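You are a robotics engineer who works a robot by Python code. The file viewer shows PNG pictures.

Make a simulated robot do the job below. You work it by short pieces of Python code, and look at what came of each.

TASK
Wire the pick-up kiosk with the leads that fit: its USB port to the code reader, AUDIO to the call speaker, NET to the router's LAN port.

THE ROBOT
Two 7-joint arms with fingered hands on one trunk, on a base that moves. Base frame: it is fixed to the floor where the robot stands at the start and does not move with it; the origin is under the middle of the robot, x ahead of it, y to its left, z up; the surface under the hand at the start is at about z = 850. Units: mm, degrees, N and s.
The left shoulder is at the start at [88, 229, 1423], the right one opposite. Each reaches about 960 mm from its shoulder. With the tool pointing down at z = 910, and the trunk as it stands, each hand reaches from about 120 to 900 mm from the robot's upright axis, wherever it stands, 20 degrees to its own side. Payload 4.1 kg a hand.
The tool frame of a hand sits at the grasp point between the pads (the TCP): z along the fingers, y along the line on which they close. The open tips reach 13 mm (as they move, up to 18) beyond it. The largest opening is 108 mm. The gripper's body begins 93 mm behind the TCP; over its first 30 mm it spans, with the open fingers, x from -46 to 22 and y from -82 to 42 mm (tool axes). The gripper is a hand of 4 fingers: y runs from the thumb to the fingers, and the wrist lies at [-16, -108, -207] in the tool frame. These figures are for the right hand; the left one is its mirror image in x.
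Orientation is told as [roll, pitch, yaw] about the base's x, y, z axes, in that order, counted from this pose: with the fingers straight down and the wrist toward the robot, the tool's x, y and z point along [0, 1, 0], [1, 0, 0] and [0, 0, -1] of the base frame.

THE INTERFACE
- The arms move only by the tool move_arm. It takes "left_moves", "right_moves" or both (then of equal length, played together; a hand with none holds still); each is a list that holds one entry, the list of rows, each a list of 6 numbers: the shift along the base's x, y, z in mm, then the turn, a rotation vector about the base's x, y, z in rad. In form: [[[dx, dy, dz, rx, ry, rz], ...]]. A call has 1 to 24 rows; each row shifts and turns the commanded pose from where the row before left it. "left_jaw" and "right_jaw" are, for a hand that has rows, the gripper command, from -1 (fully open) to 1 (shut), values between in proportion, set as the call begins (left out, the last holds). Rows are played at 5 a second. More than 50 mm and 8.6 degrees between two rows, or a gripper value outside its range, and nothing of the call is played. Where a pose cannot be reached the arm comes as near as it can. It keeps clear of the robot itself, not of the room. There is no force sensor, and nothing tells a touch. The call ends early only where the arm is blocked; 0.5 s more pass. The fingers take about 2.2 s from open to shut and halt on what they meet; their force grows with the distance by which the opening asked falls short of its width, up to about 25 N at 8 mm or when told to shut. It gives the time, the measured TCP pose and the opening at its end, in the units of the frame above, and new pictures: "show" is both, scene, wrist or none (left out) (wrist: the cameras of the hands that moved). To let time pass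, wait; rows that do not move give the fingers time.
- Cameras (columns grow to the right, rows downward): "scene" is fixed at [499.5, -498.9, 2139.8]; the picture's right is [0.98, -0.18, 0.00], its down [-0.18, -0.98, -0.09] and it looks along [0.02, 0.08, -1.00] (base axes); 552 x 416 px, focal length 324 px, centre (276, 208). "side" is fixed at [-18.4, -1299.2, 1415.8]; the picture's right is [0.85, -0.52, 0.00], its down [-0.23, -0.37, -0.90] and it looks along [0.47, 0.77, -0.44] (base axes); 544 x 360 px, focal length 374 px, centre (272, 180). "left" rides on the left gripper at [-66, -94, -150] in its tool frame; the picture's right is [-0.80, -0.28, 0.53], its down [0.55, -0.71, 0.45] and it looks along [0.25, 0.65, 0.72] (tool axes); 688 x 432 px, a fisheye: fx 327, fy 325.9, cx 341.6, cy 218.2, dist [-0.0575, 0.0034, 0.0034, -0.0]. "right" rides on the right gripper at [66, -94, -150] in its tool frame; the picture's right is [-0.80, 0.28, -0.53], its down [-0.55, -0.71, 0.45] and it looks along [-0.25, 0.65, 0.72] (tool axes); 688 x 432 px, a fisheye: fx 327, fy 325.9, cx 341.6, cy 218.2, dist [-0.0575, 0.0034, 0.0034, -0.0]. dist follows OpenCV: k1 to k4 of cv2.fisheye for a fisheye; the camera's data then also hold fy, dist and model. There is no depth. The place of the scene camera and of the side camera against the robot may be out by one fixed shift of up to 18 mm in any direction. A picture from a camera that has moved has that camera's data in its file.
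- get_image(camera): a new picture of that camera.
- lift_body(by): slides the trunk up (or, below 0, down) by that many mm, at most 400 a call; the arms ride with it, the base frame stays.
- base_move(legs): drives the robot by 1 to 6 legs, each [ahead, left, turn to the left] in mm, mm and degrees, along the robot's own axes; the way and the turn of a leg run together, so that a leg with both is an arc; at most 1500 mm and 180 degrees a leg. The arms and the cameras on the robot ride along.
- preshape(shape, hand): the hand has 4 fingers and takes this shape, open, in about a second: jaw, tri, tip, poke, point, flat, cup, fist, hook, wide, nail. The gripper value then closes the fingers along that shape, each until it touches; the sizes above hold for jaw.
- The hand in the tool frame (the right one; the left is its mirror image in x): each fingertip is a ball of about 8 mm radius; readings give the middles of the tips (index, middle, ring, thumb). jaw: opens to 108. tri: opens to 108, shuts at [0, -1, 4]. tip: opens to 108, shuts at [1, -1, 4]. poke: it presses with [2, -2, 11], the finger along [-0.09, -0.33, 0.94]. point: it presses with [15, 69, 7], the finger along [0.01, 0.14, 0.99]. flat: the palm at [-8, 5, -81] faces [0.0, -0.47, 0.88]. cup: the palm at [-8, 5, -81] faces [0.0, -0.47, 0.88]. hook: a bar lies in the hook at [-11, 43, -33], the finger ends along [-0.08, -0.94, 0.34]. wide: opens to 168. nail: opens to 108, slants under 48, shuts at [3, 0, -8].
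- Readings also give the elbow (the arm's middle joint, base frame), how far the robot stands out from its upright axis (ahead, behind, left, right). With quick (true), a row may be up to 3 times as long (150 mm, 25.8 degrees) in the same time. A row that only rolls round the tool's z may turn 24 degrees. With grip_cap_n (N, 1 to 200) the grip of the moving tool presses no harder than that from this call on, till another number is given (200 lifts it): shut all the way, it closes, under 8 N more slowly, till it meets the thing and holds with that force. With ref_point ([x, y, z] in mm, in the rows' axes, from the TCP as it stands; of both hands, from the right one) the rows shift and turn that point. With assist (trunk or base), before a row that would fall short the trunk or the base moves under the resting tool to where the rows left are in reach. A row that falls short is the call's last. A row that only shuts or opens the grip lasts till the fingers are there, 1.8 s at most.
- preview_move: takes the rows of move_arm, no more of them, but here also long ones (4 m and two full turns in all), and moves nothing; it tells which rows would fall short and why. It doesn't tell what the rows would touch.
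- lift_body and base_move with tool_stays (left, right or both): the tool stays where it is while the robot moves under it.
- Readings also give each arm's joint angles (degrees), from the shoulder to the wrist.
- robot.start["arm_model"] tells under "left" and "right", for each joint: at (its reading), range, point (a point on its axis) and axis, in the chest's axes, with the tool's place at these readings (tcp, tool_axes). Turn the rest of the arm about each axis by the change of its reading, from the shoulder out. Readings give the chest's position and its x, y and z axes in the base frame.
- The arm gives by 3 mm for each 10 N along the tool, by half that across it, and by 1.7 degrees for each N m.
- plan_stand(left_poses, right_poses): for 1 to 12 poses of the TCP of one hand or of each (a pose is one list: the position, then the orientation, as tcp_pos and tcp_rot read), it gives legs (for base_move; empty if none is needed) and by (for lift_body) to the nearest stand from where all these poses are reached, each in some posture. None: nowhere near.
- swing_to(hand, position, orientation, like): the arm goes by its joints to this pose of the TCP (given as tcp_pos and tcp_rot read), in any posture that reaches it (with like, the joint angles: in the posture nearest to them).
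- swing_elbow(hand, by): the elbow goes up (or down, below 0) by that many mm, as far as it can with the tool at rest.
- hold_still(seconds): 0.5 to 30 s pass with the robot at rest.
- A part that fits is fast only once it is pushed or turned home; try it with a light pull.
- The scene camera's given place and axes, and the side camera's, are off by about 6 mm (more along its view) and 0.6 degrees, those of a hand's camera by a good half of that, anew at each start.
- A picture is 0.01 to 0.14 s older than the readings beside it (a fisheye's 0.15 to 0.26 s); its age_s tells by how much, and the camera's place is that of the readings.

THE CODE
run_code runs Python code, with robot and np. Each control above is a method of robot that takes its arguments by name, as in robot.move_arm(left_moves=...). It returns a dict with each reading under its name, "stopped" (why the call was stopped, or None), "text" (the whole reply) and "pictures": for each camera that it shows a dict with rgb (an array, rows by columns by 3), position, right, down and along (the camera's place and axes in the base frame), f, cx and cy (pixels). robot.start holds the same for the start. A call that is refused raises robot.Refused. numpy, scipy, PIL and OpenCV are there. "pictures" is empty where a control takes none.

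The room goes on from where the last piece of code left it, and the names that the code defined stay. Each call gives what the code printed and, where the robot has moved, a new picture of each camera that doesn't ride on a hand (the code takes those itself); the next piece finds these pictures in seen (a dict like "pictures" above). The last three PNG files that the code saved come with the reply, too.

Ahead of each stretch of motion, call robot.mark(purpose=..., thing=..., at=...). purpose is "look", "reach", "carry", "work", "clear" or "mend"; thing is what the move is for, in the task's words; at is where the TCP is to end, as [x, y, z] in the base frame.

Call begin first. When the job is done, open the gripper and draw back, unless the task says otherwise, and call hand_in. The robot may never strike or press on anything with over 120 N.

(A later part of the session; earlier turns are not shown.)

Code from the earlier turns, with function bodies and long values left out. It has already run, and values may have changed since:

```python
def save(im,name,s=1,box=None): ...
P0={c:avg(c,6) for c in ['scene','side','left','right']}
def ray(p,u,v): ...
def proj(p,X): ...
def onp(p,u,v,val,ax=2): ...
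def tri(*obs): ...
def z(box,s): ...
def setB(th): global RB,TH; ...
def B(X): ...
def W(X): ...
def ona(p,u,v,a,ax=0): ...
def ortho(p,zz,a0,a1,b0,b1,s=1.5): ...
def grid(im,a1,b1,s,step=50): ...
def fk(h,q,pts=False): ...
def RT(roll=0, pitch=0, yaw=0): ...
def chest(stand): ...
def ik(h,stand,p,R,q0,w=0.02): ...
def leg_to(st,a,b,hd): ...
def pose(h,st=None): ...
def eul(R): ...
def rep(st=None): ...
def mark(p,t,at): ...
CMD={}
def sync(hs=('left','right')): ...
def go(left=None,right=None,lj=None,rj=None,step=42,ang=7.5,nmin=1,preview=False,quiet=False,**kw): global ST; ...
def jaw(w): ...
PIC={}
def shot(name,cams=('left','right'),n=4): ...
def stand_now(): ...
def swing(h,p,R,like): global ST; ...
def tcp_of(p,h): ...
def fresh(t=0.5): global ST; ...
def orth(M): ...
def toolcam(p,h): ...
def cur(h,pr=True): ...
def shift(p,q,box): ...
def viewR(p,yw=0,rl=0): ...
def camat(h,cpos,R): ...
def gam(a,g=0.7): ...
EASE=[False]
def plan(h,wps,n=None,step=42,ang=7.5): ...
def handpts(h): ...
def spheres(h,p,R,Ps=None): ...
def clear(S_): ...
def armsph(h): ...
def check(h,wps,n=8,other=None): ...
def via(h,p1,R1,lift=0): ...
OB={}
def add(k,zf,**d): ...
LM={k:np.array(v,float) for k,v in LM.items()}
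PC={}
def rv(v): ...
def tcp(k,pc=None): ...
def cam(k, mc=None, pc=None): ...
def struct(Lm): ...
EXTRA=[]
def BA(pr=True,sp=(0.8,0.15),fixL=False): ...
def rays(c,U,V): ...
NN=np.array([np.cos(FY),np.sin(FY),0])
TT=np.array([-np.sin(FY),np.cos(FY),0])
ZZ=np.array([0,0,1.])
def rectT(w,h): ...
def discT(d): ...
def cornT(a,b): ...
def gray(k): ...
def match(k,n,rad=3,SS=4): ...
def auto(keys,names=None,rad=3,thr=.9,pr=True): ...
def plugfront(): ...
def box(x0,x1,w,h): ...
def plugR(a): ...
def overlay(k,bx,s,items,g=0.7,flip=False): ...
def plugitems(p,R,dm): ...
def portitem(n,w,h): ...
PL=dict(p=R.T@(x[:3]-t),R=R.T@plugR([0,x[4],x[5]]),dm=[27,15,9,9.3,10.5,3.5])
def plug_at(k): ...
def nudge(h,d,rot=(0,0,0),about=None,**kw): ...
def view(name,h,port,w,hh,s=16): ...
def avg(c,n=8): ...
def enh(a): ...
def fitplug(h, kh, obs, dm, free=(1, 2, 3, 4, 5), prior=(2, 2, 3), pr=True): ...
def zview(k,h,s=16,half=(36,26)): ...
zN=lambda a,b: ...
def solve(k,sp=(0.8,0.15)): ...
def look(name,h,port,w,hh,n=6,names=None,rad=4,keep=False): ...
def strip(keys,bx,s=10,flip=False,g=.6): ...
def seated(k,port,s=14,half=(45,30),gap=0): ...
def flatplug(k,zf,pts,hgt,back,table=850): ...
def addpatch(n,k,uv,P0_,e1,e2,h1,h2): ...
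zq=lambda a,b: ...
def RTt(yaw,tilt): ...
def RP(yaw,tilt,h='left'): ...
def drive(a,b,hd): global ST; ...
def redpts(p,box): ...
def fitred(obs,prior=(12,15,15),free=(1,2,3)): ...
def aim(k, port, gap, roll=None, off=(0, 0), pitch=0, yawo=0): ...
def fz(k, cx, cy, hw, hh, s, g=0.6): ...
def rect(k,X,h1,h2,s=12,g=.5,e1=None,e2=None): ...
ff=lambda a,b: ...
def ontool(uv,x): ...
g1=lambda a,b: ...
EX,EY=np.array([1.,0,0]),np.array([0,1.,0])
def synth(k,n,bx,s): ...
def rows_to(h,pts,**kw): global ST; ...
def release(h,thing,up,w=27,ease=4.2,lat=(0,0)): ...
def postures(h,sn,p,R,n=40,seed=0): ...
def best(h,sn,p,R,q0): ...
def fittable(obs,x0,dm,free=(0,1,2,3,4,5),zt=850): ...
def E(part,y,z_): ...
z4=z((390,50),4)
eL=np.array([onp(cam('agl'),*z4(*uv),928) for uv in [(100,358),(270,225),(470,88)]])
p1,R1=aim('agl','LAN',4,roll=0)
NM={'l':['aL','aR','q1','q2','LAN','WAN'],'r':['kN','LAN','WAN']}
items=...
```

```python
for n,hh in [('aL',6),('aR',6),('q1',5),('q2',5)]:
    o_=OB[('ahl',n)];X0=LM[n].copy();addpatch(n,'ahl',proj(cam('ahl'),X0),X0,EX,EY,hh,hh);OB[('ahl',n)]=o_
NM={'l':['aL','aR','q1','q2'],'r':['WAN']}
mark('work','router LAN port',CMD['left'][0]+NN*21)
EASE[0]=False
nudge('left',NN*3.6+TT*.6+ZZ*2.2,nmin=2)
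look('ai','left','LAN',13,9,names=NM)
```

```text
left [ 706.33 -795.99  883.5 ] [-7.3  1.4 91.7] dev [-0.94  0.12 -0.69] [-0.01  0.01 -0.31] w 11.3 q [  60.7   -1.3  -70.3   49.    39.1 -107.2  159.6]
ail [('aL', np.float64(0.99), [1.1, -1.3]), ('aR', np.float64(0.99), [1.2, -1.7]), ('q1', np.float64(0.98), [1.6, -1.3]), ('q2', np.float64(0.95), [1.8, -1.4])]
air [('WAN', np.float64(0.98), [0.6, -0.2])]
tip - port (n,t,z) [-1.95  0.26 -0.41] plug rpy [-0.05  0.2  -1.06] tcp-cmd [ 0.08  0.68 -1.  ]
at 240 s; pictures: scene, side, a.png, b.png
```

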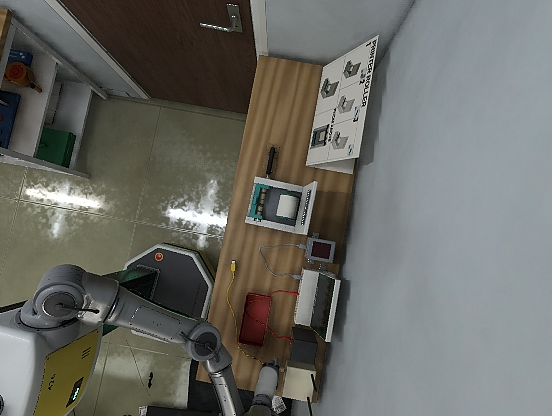

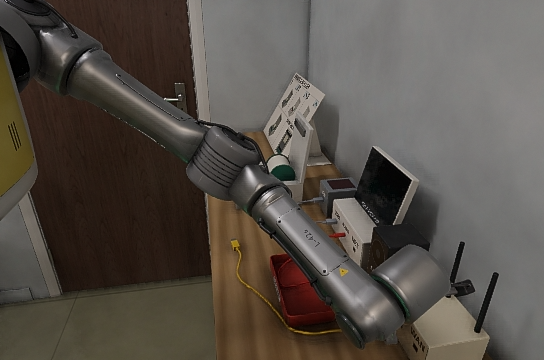

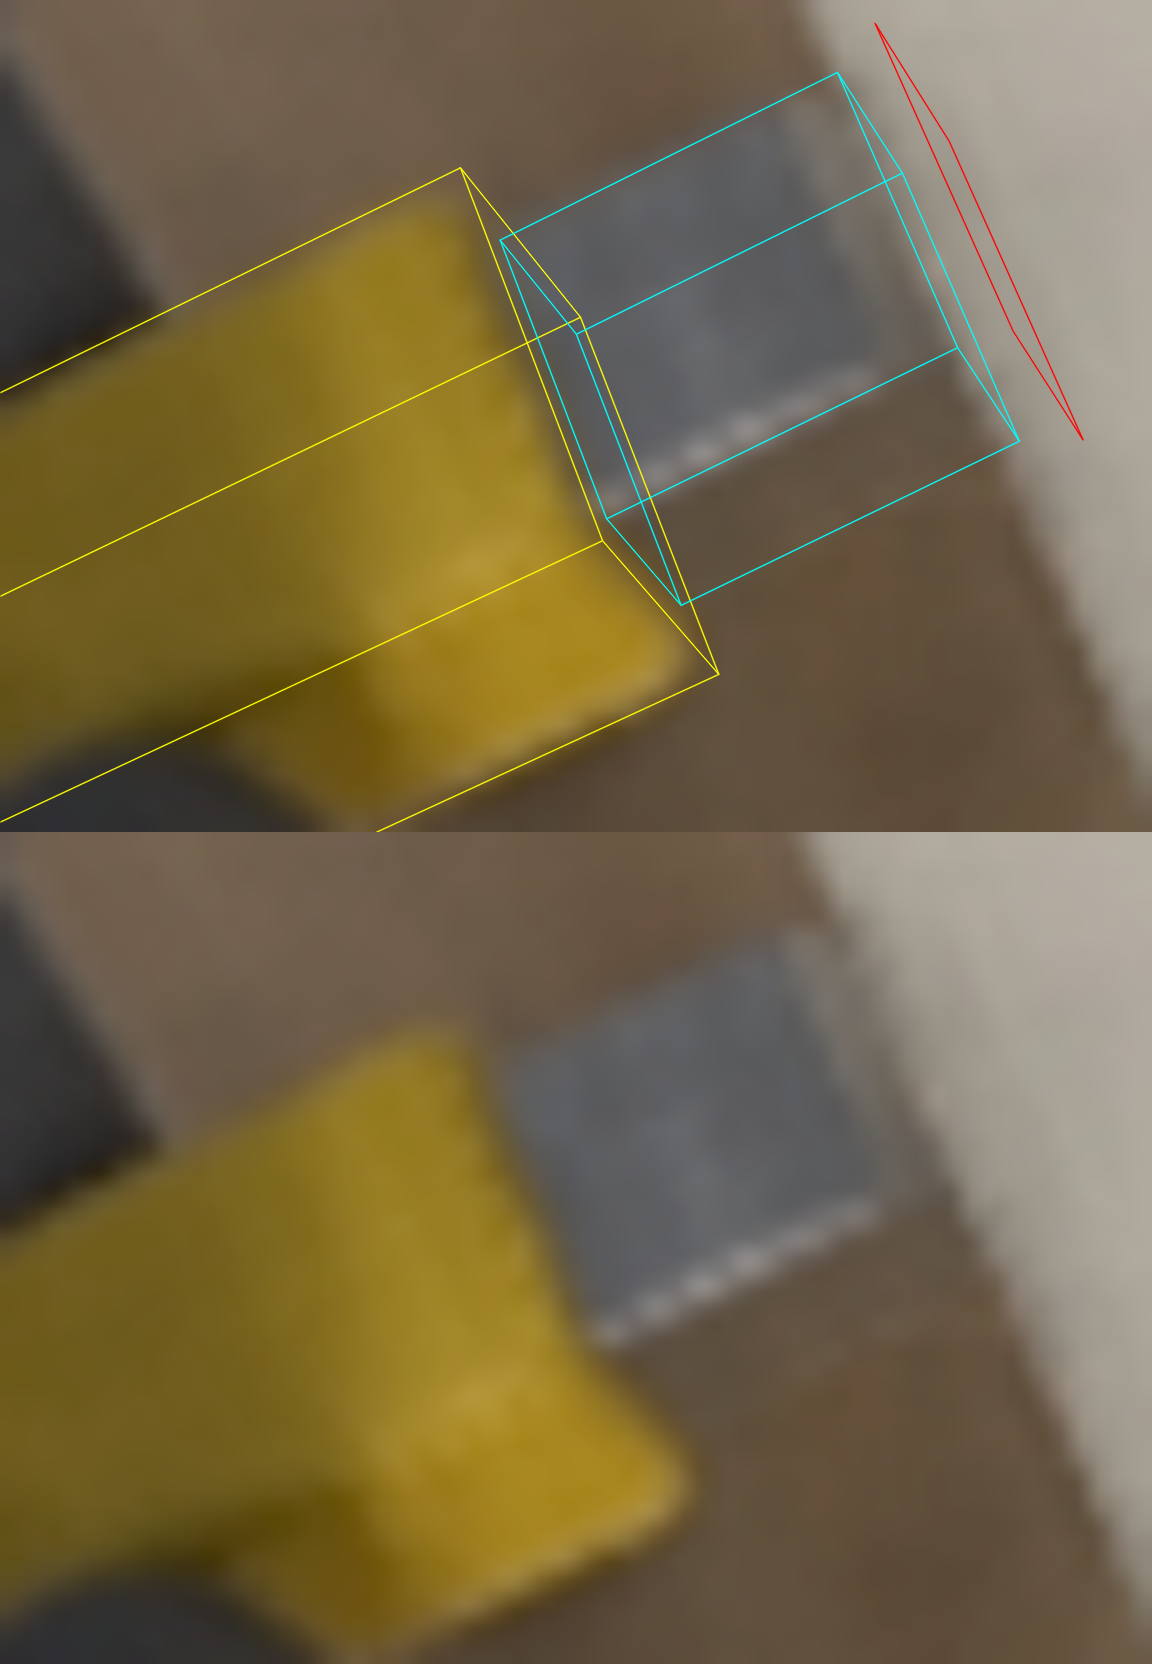

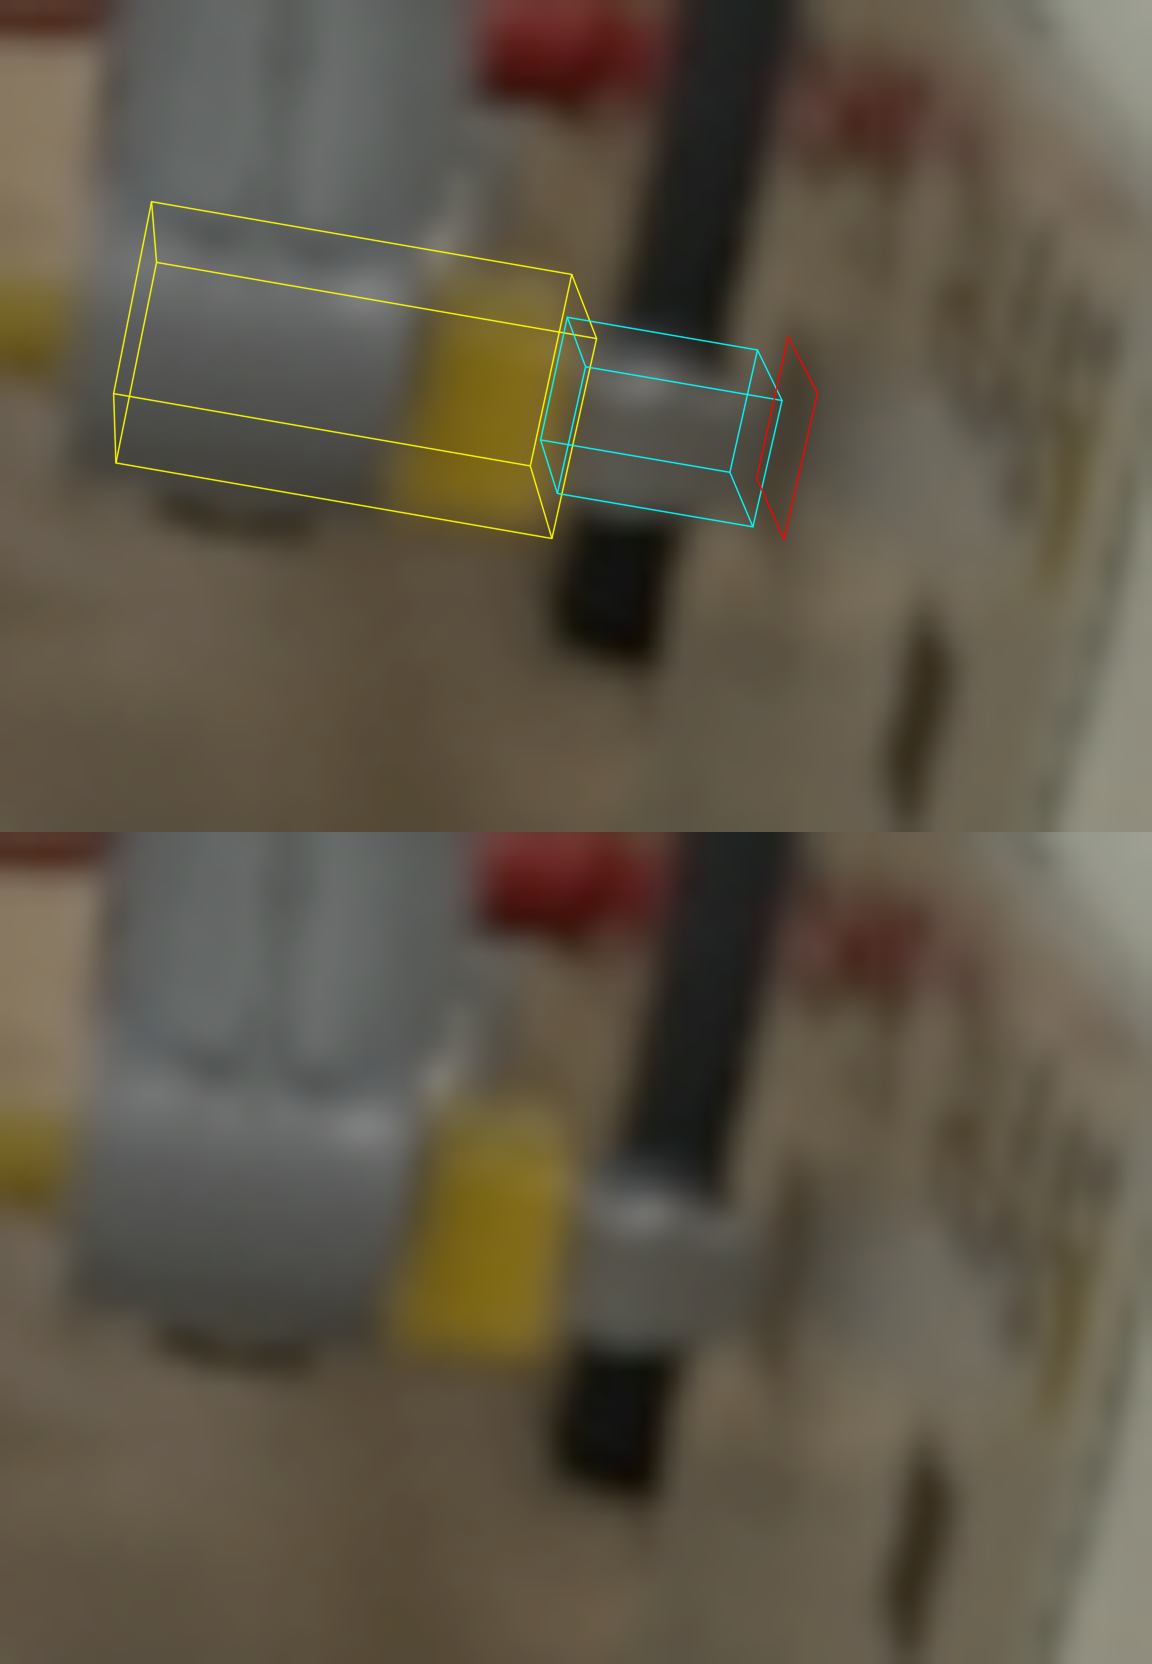

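```python
p0=CMD['left'][0];pa=p0-TT*.35+ZZ*.7
rows_to('left',[pa+NN*s for s in (1.2,3.2,5.2,7.4)])
look('aj','left','LAN',13,9,names=NM)
```

```text
left [ 713.48 -796.86  885.3 ] dev [-1.19 -0.29  0.41] w 11.7 [  63.8   -1.   -75.7   47.3   45.9 -104.5  160.9]
ajl [('aL', np.float64(0.99), [-0.7, 4.1]), ('aR', np.float64(0.99), [-2.7, 4.3]), ('q1', np.float64(0.95), [-1.9, 1.7]), ('q2', np.float64(0.94), [-1.7, 1.3])]
ajr [('WAN', np.float64(0.98), [0.6, -0.5])]
tip - port (n,t,z) [ 4.5  -0.15  2.28] plug rpy [-0.03  0.25 -1.03] tcp-cmd [-0.88  0.63  1.02]
at 241 s; pictures: scene, side, a.png, b.png
```

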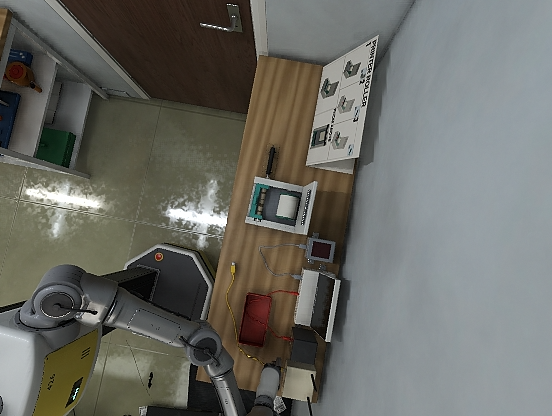

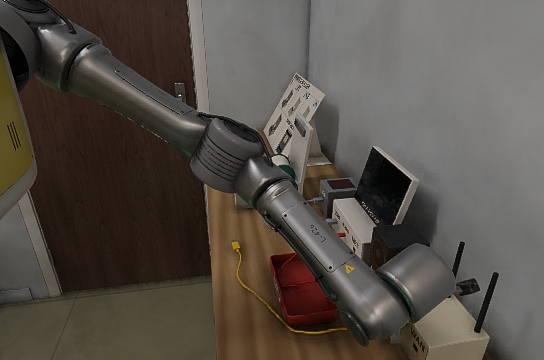

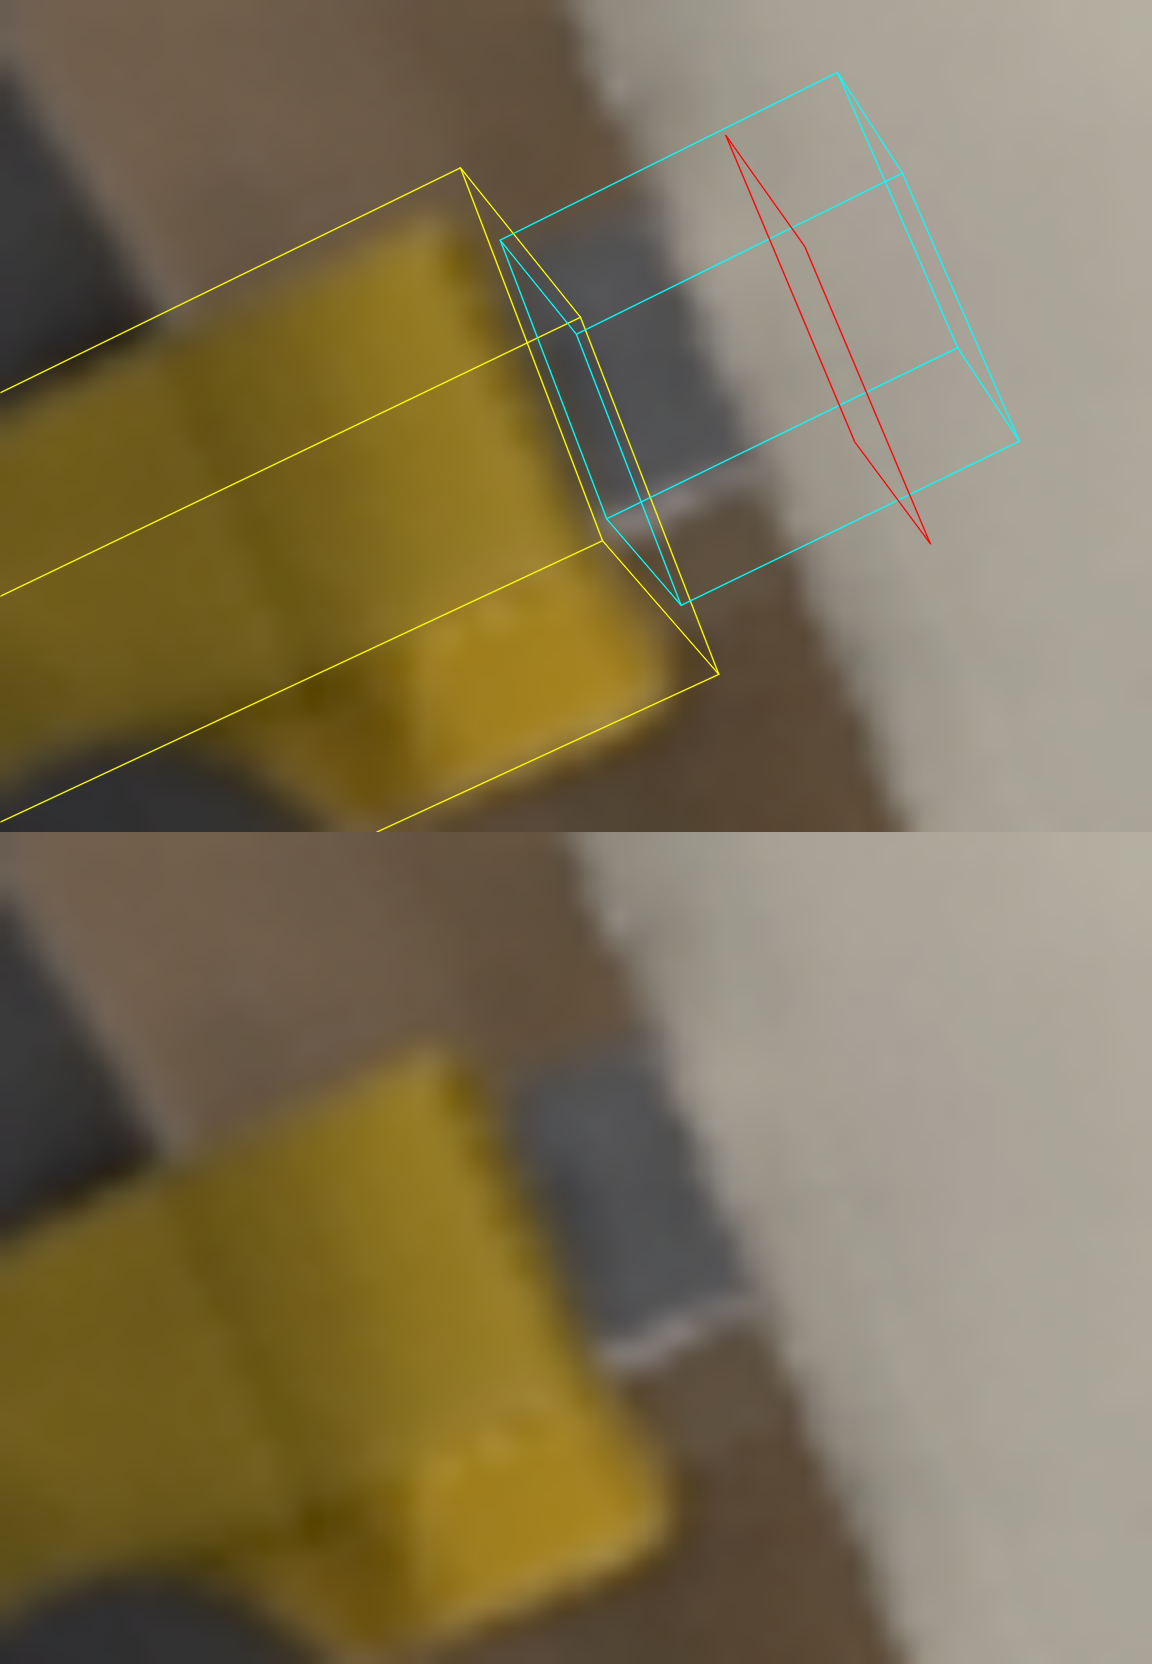

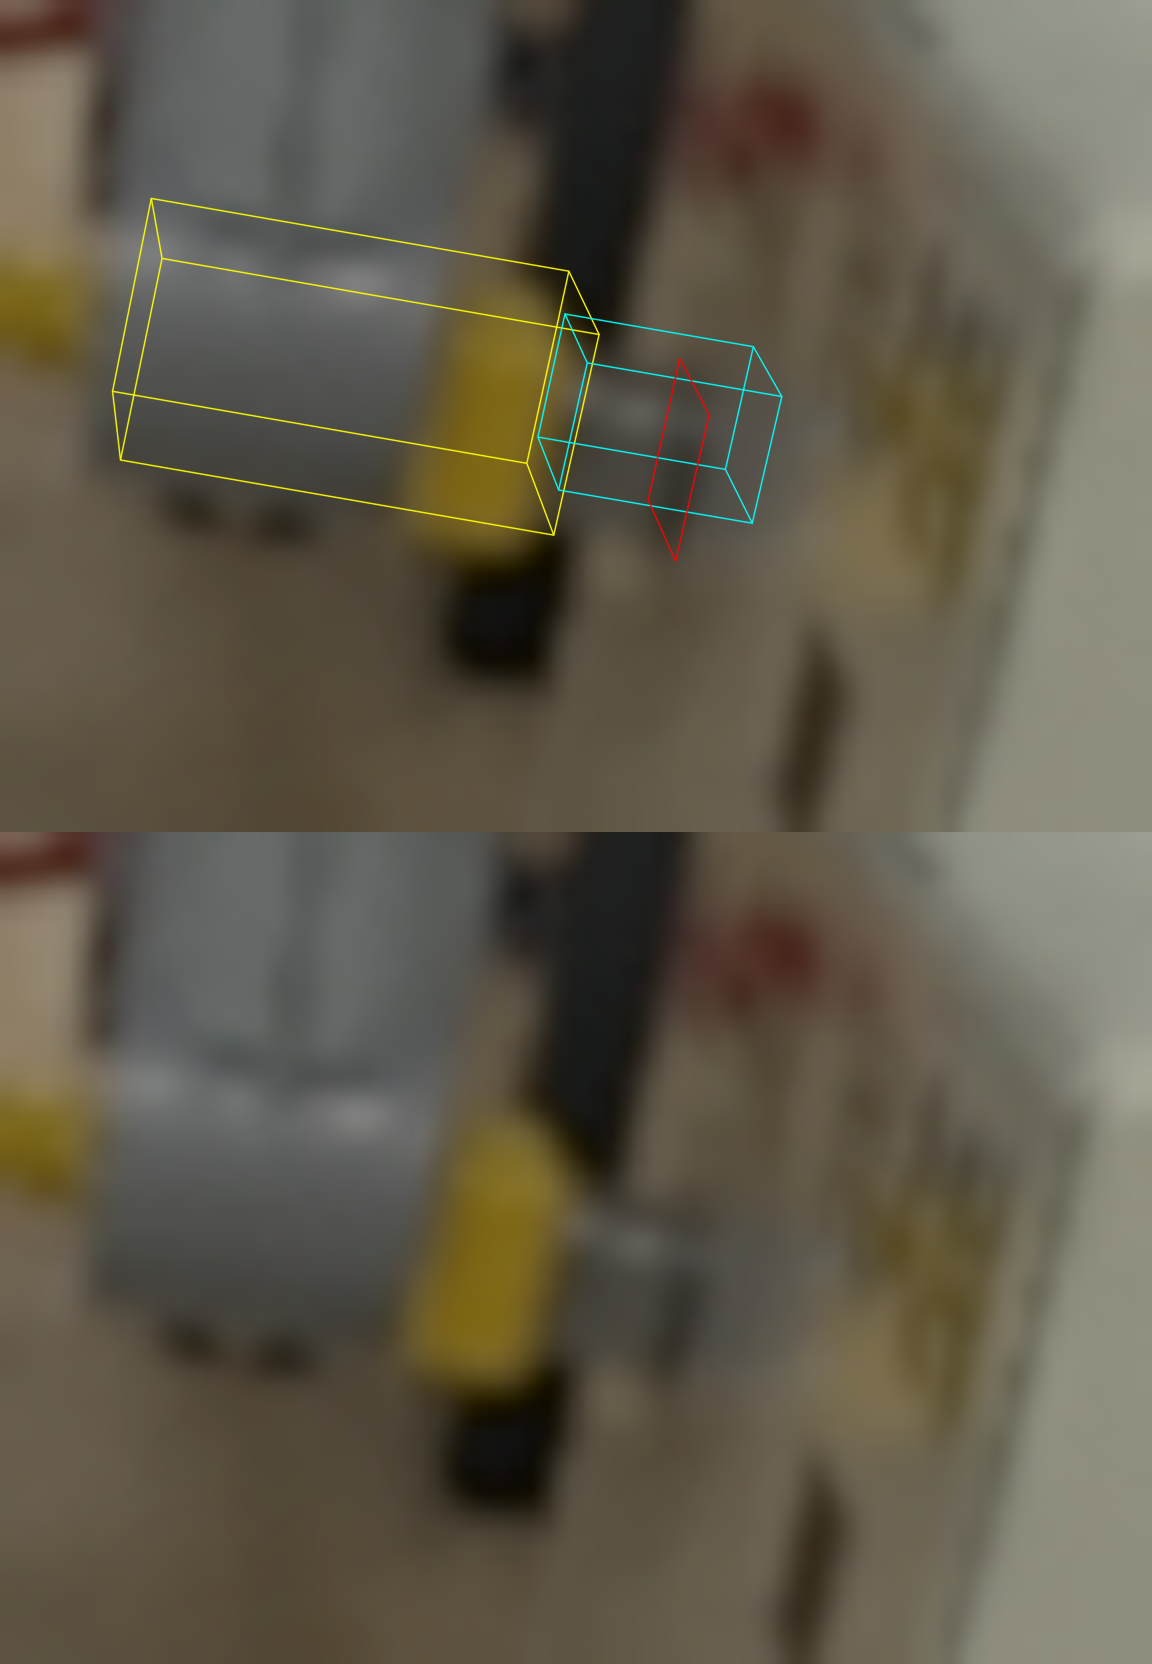

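```python
p0=CMD['left'][0];pa=p0-ZZ*2.0+TT*.1
rows_to('left',[p0+NN*.6-ZZ*1.4,pa+NN*2]+[pa+NN*s for s in (4.2,6.4,8.6,10.6,12.4)])
look('ak','left','LAN',13,9,names=NM,rad=5)
```

```text
left [ 724.13 -797.72  883.6 ] dev [-2.93 -1.05  0.71] w 11.6 [ 69.6  -1.5 -87.6  43.   59.7 -98.  162.2]
akl [('aL', np.float64(0.99), [1.9, -0.1]), ('aR', np.float64(0.99), [2.0, -0.0]), ('q1', np.float64(0.94), [1.9, 0.1])]
akr [('WAN', np.float64(0.97), [0.1, -0.4])]
tip - port (n,t,z) [15.01 -0.88 -0.28] plug rpy [ 0.04  0.16 -1.01] tcp-cmd [-2.77 -0.18  0.41]
at 243 s; pictures: scene, side, a.png, b.png
```

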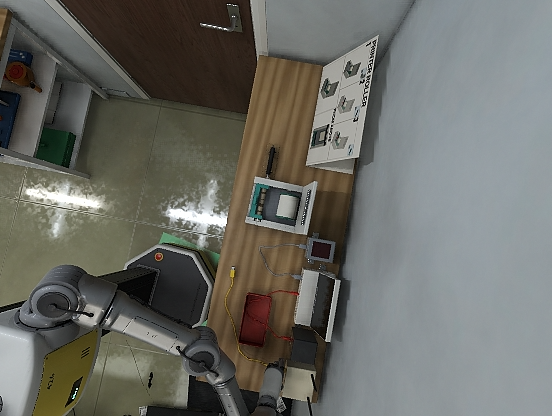

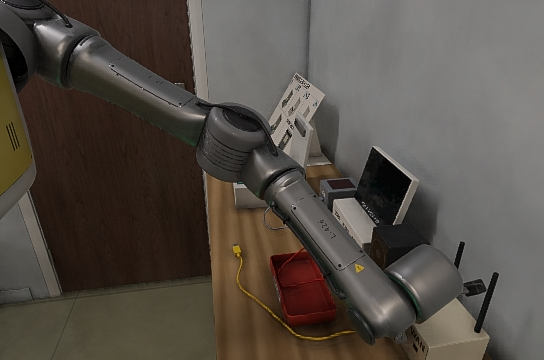

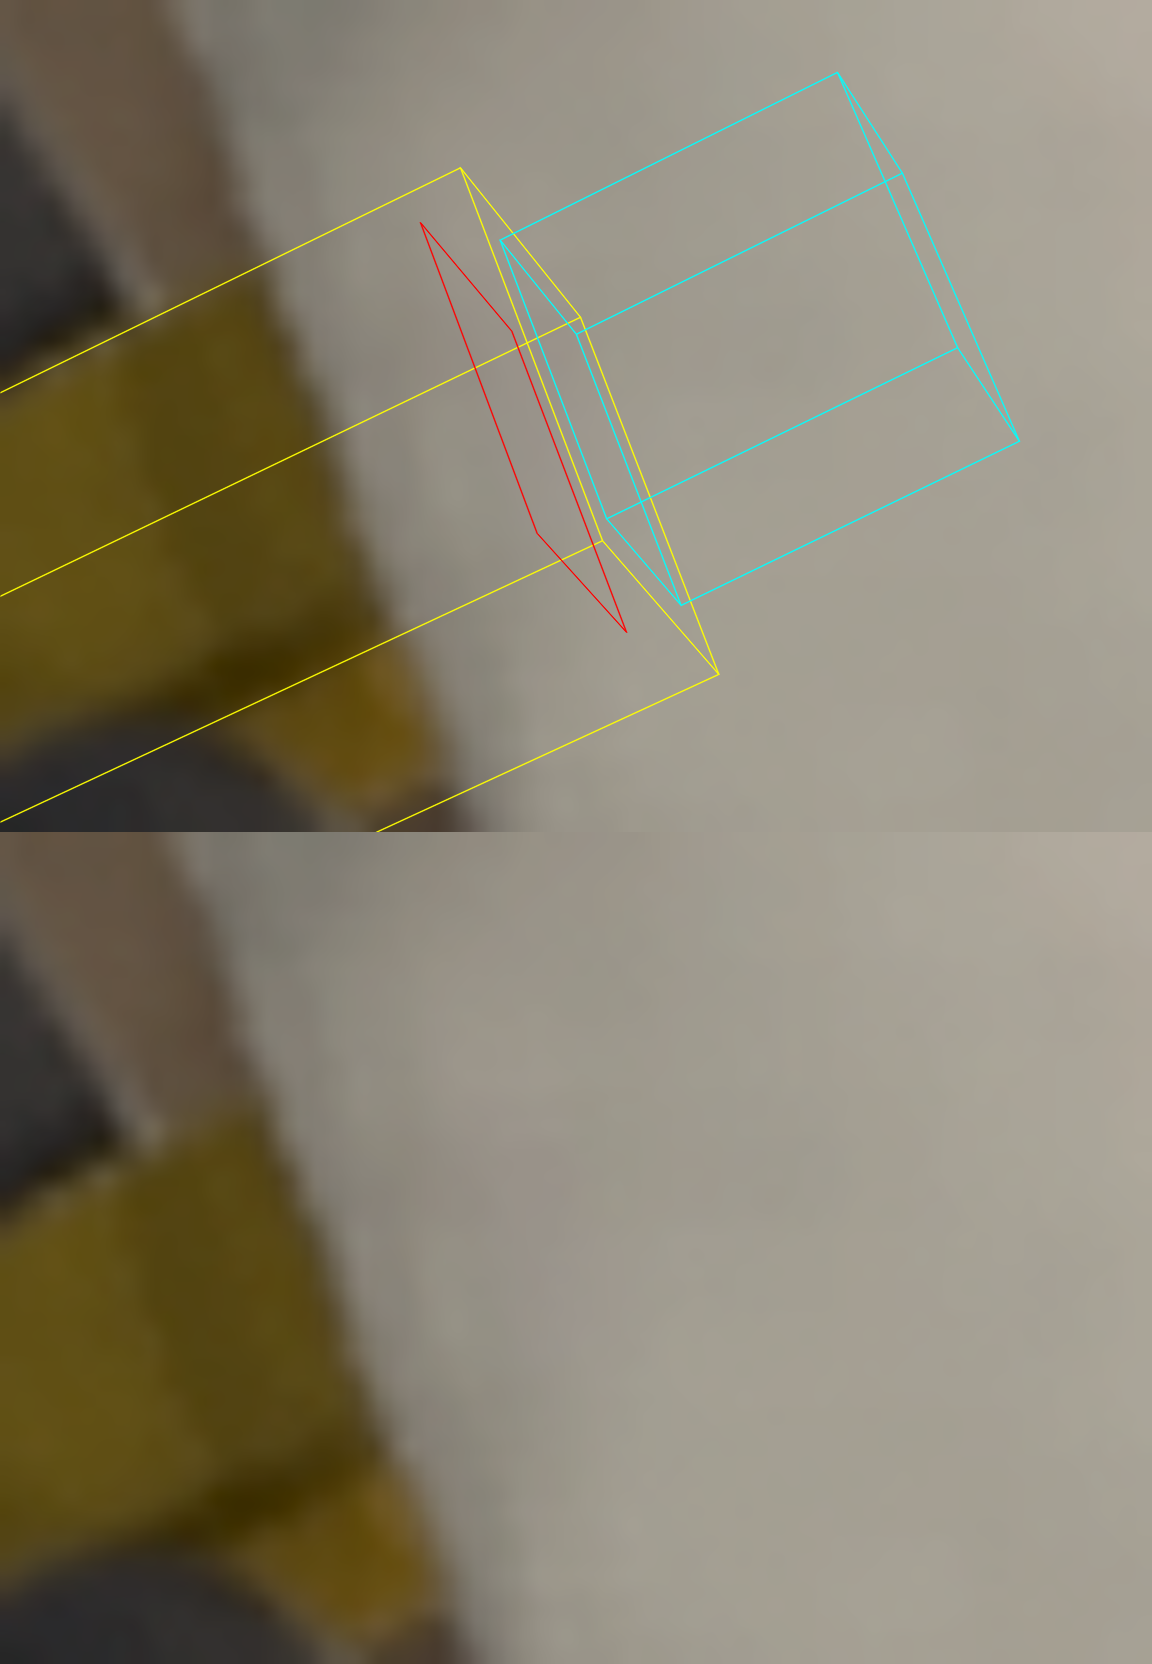

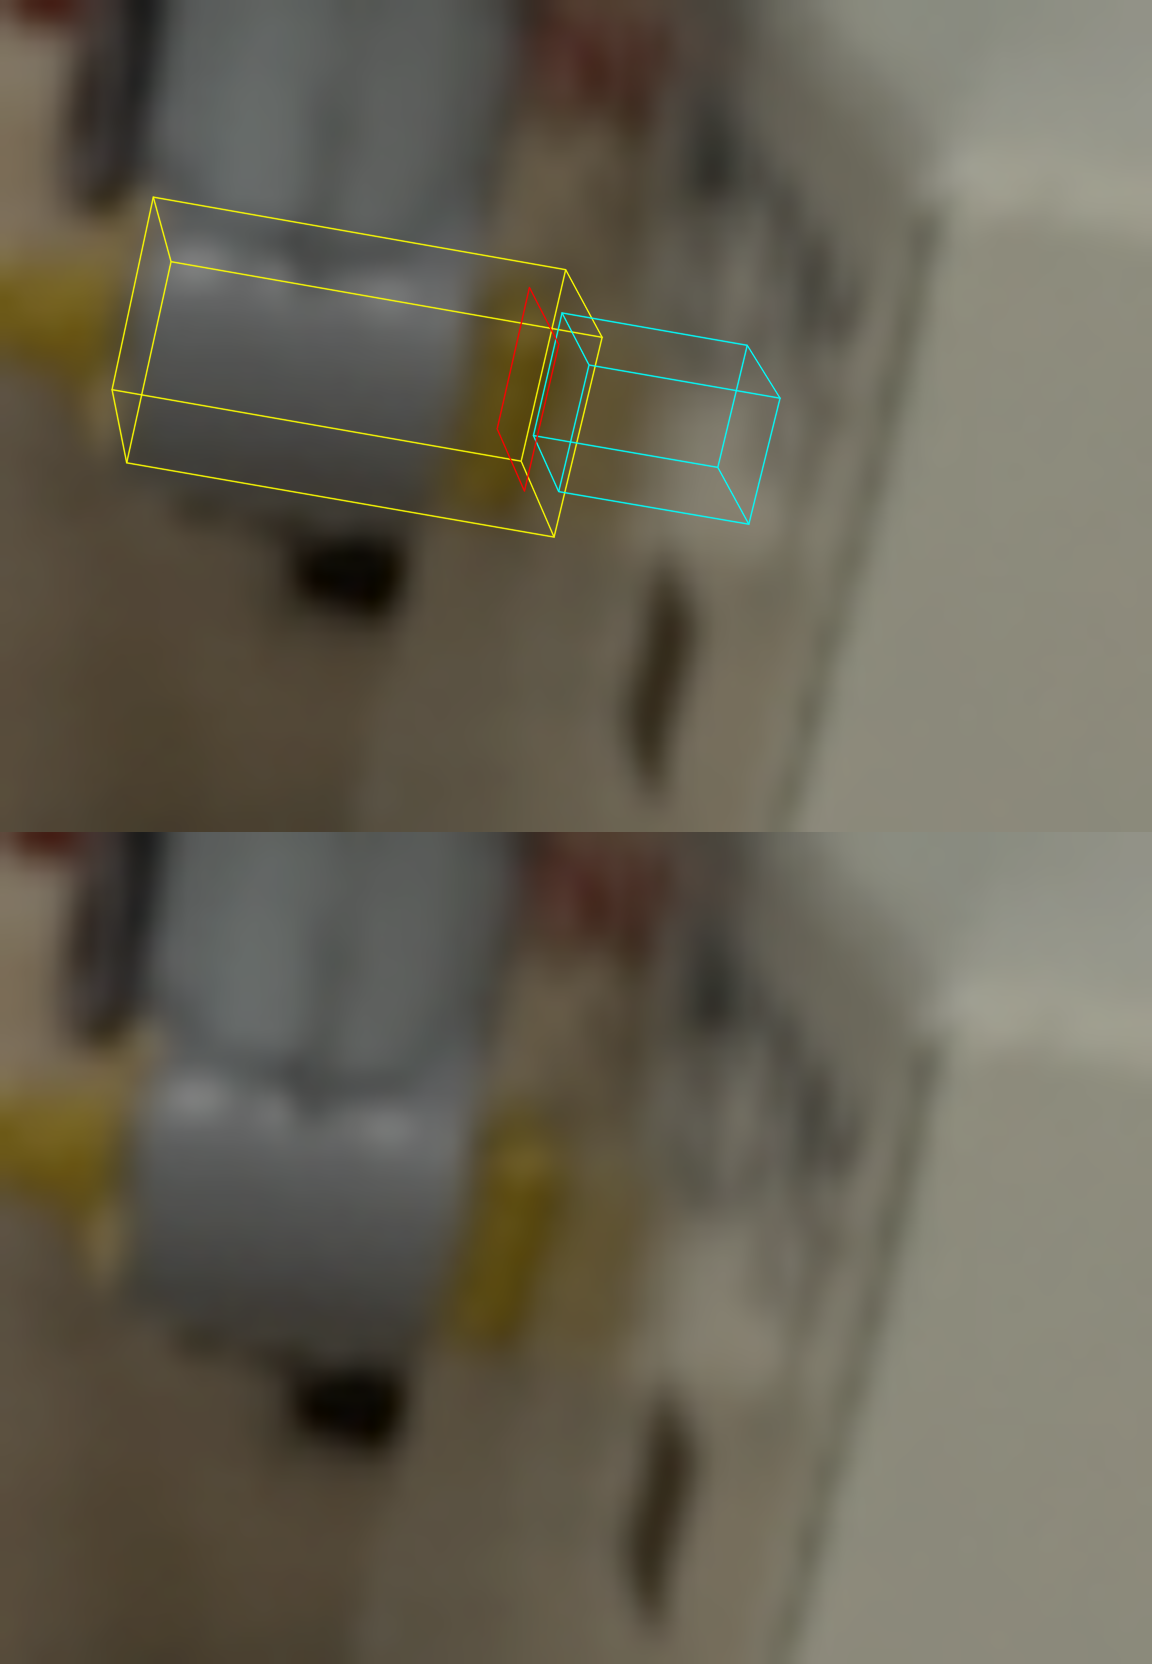

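```python
EASE[0]=False
nudge('left',NN*1.6,quiet=True);print(pose('left')[0]-CMD['left'][0])
release('left','router LAN plug',[((676,-792,950),RP(77,8))],w=29,ease=4.5,lat=(0,.3))
shot('al',n=6)
for k in ['all','alr']:
    auto([k],{'l':['WAN','aL','aR','q1','q2','kN'],'r':['kN','WAN']}[k[-1]],4,thr=.87);solve(k)
PL['dm']=[27.7,15.46,12.2,12.8,11.6,7.8]
save(seated('all','LAN',s=12),'a.png');save(seated('alr','LAN',s=12),'b.png')
save(np.vstack([gam(PIC['all']['rgb'],.8),gam(PIC['alr']['rgb'],.8)[::-1,::-1]]),'c.png',1.5)
```

```text
[-3.89 -1.32  0.71]
left [ 677.11 -791.66  950.9 ] [-8.   0.2 76.8] dev [1.11 0.34 0.9 ] [-0.19  0.05 -0.2 ] w 29.0 q [  73.8   14.5  -89.8   82.8   60.3 -106.4  170.1]
all [('WAN', np.float64(0.98), [-2.3, 1.1]), ('aL', np.float64(0.99), [-1.0, 0.9]), ('aR', np.float64(0.99), [-1.3, 1.7]), ('q1', np.float64(0.99), [-1.9, 1.4]), ('q2', np.float64(0.94), [-2.4, 1.5])]
alr [('WAN', np.float64(0.98), [-0.1, 0.3])]
at 249 s; pictures: scene, side, a.png, b.png, c.png
```

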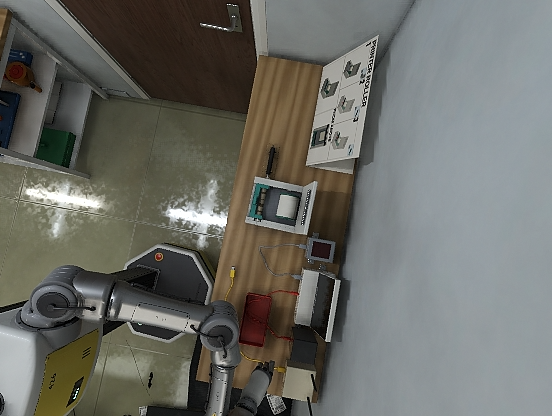

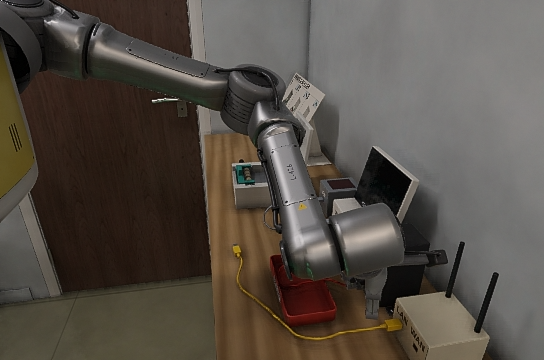

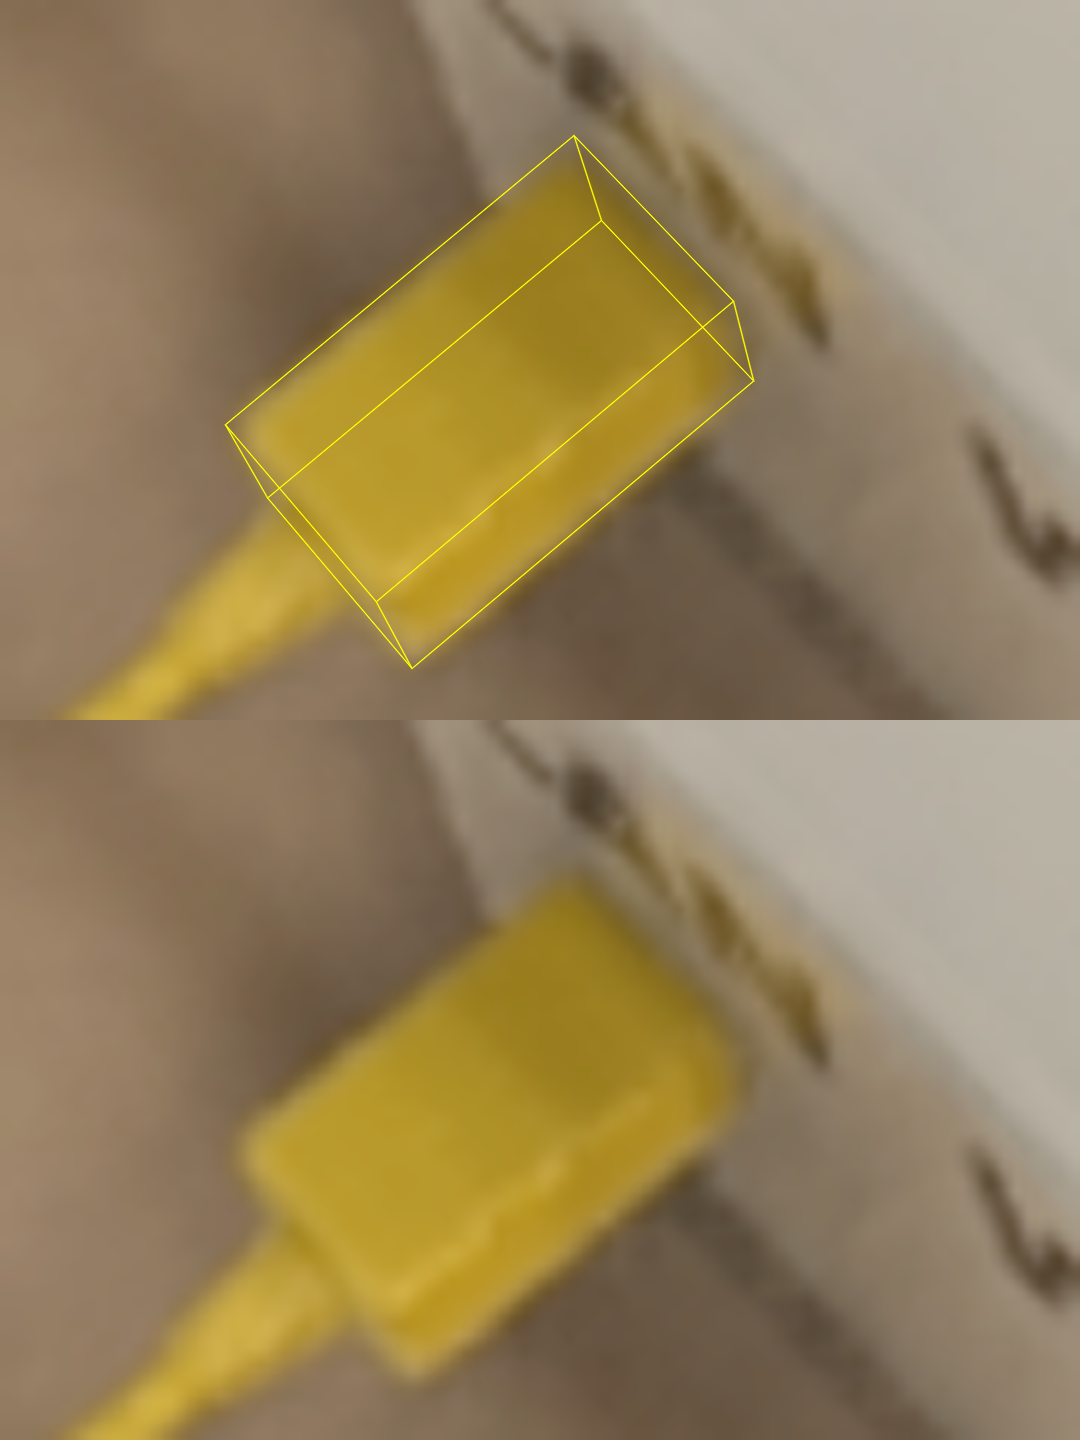

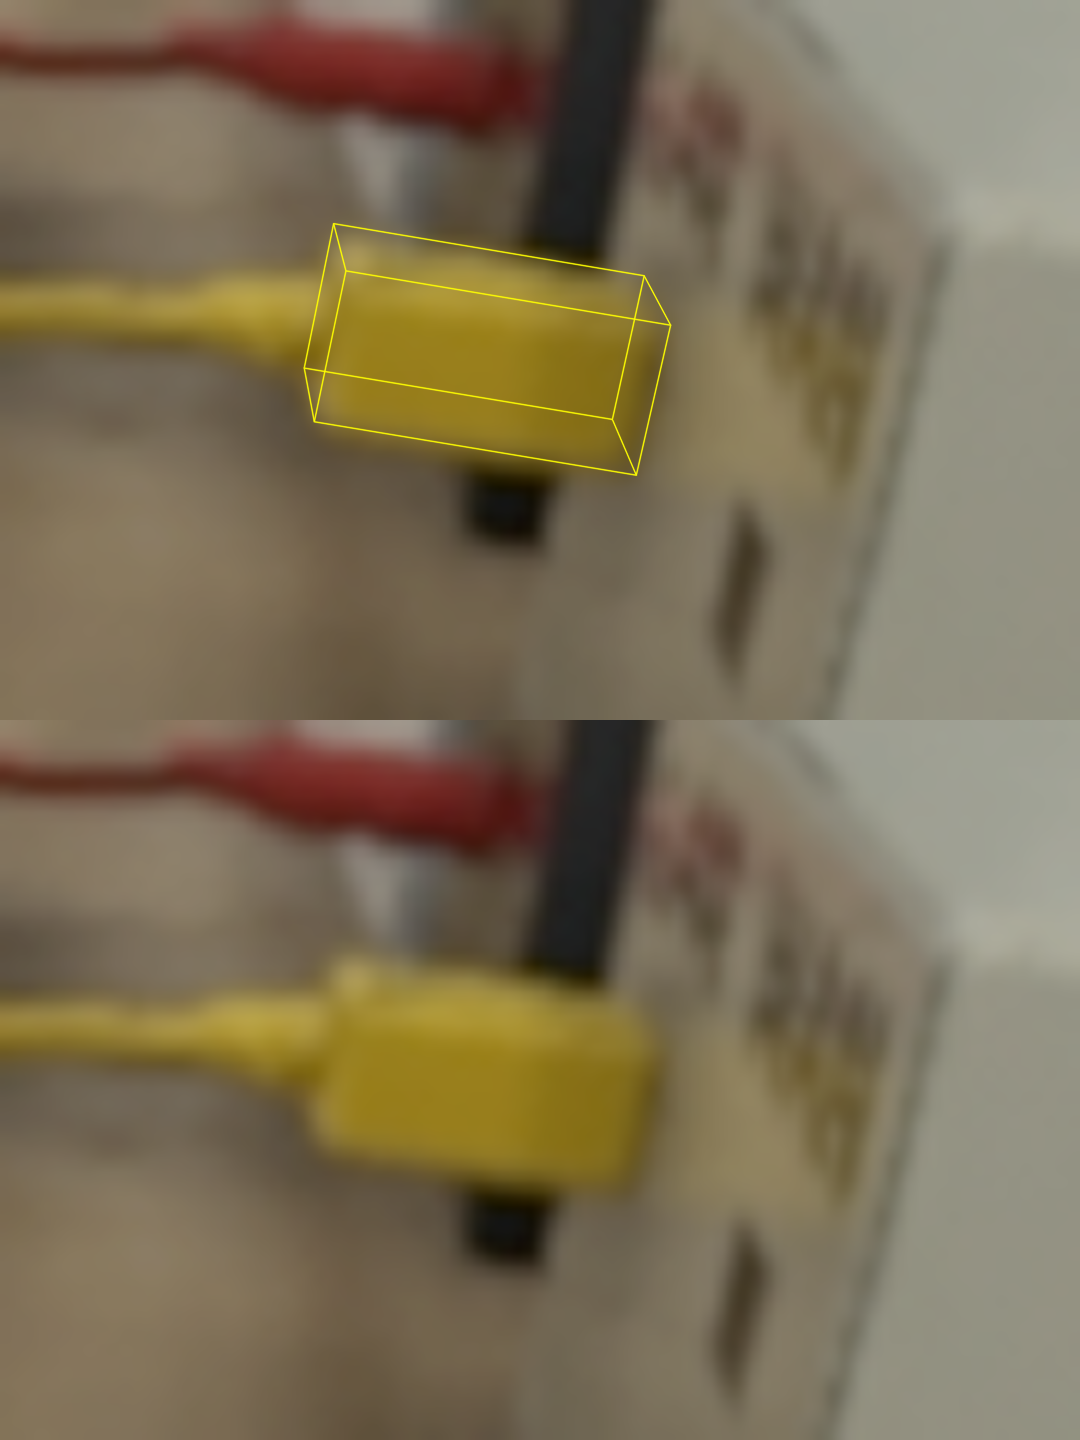

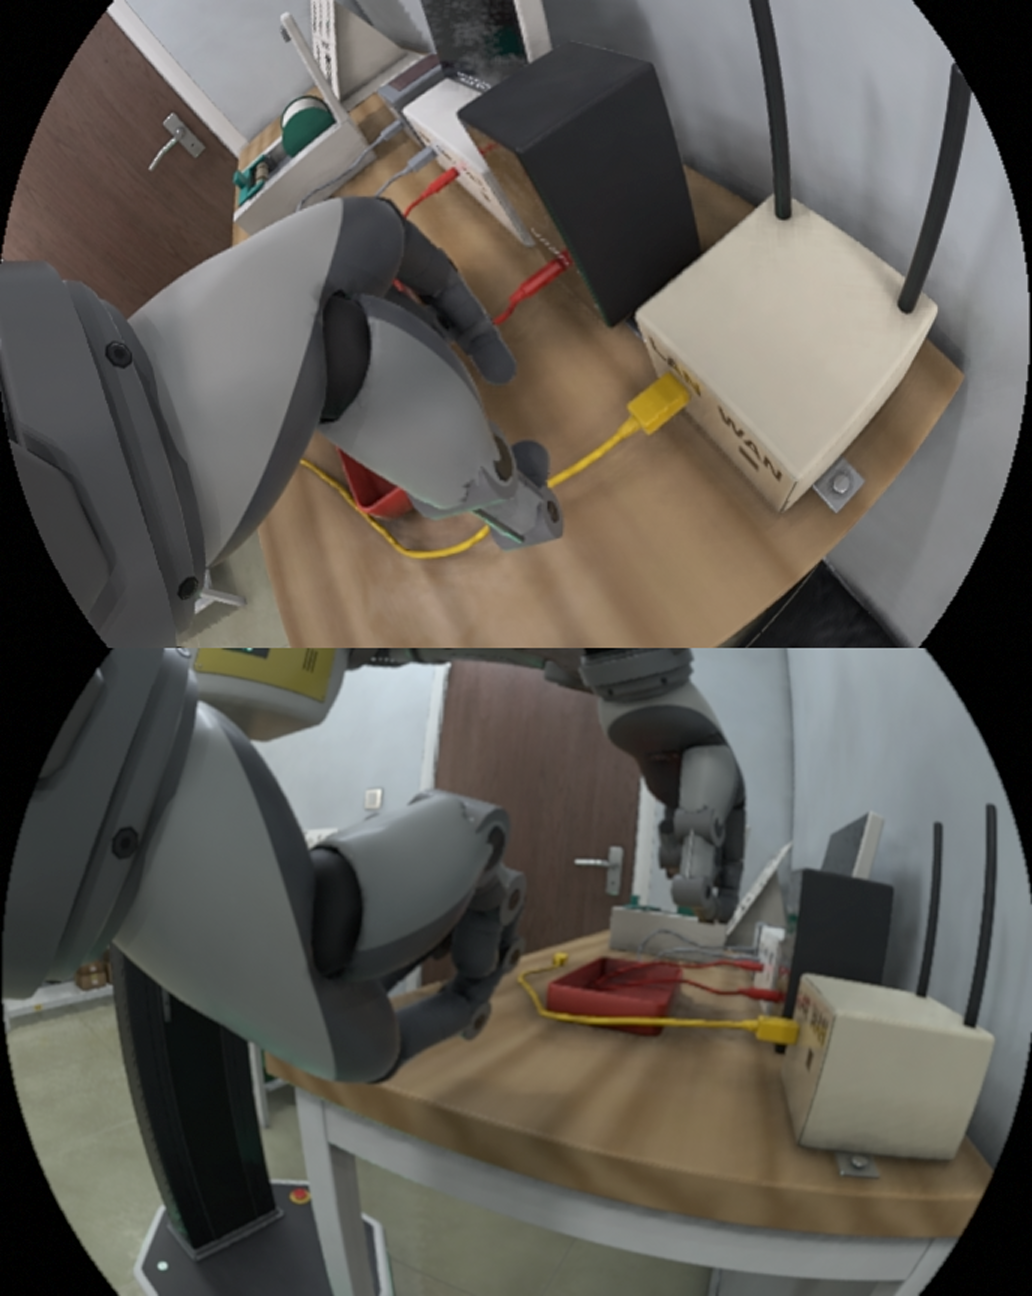

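```python
sc=avg('scene',8);sd=avg('side',8)
A_=grid(ortho(P0['scene'],878,400,900,-900,-350,2),900,-350,2);B_=grid(ortho(sc,878,400,900,-900,-350,2),900,-350,2)
save(np.hstack([A_,B_]),'a.png',.8)
save(sd,'b.png',8,(215,230,345,345))
u=proj(cam('alr'),[500,-470,856]).round().astype(int);im,f3=fz('alr',u[0],u[1],30,22,16);save(im,'c.png')
```

```text
at 249 s; pictures: a.png, b.png, c.png
```

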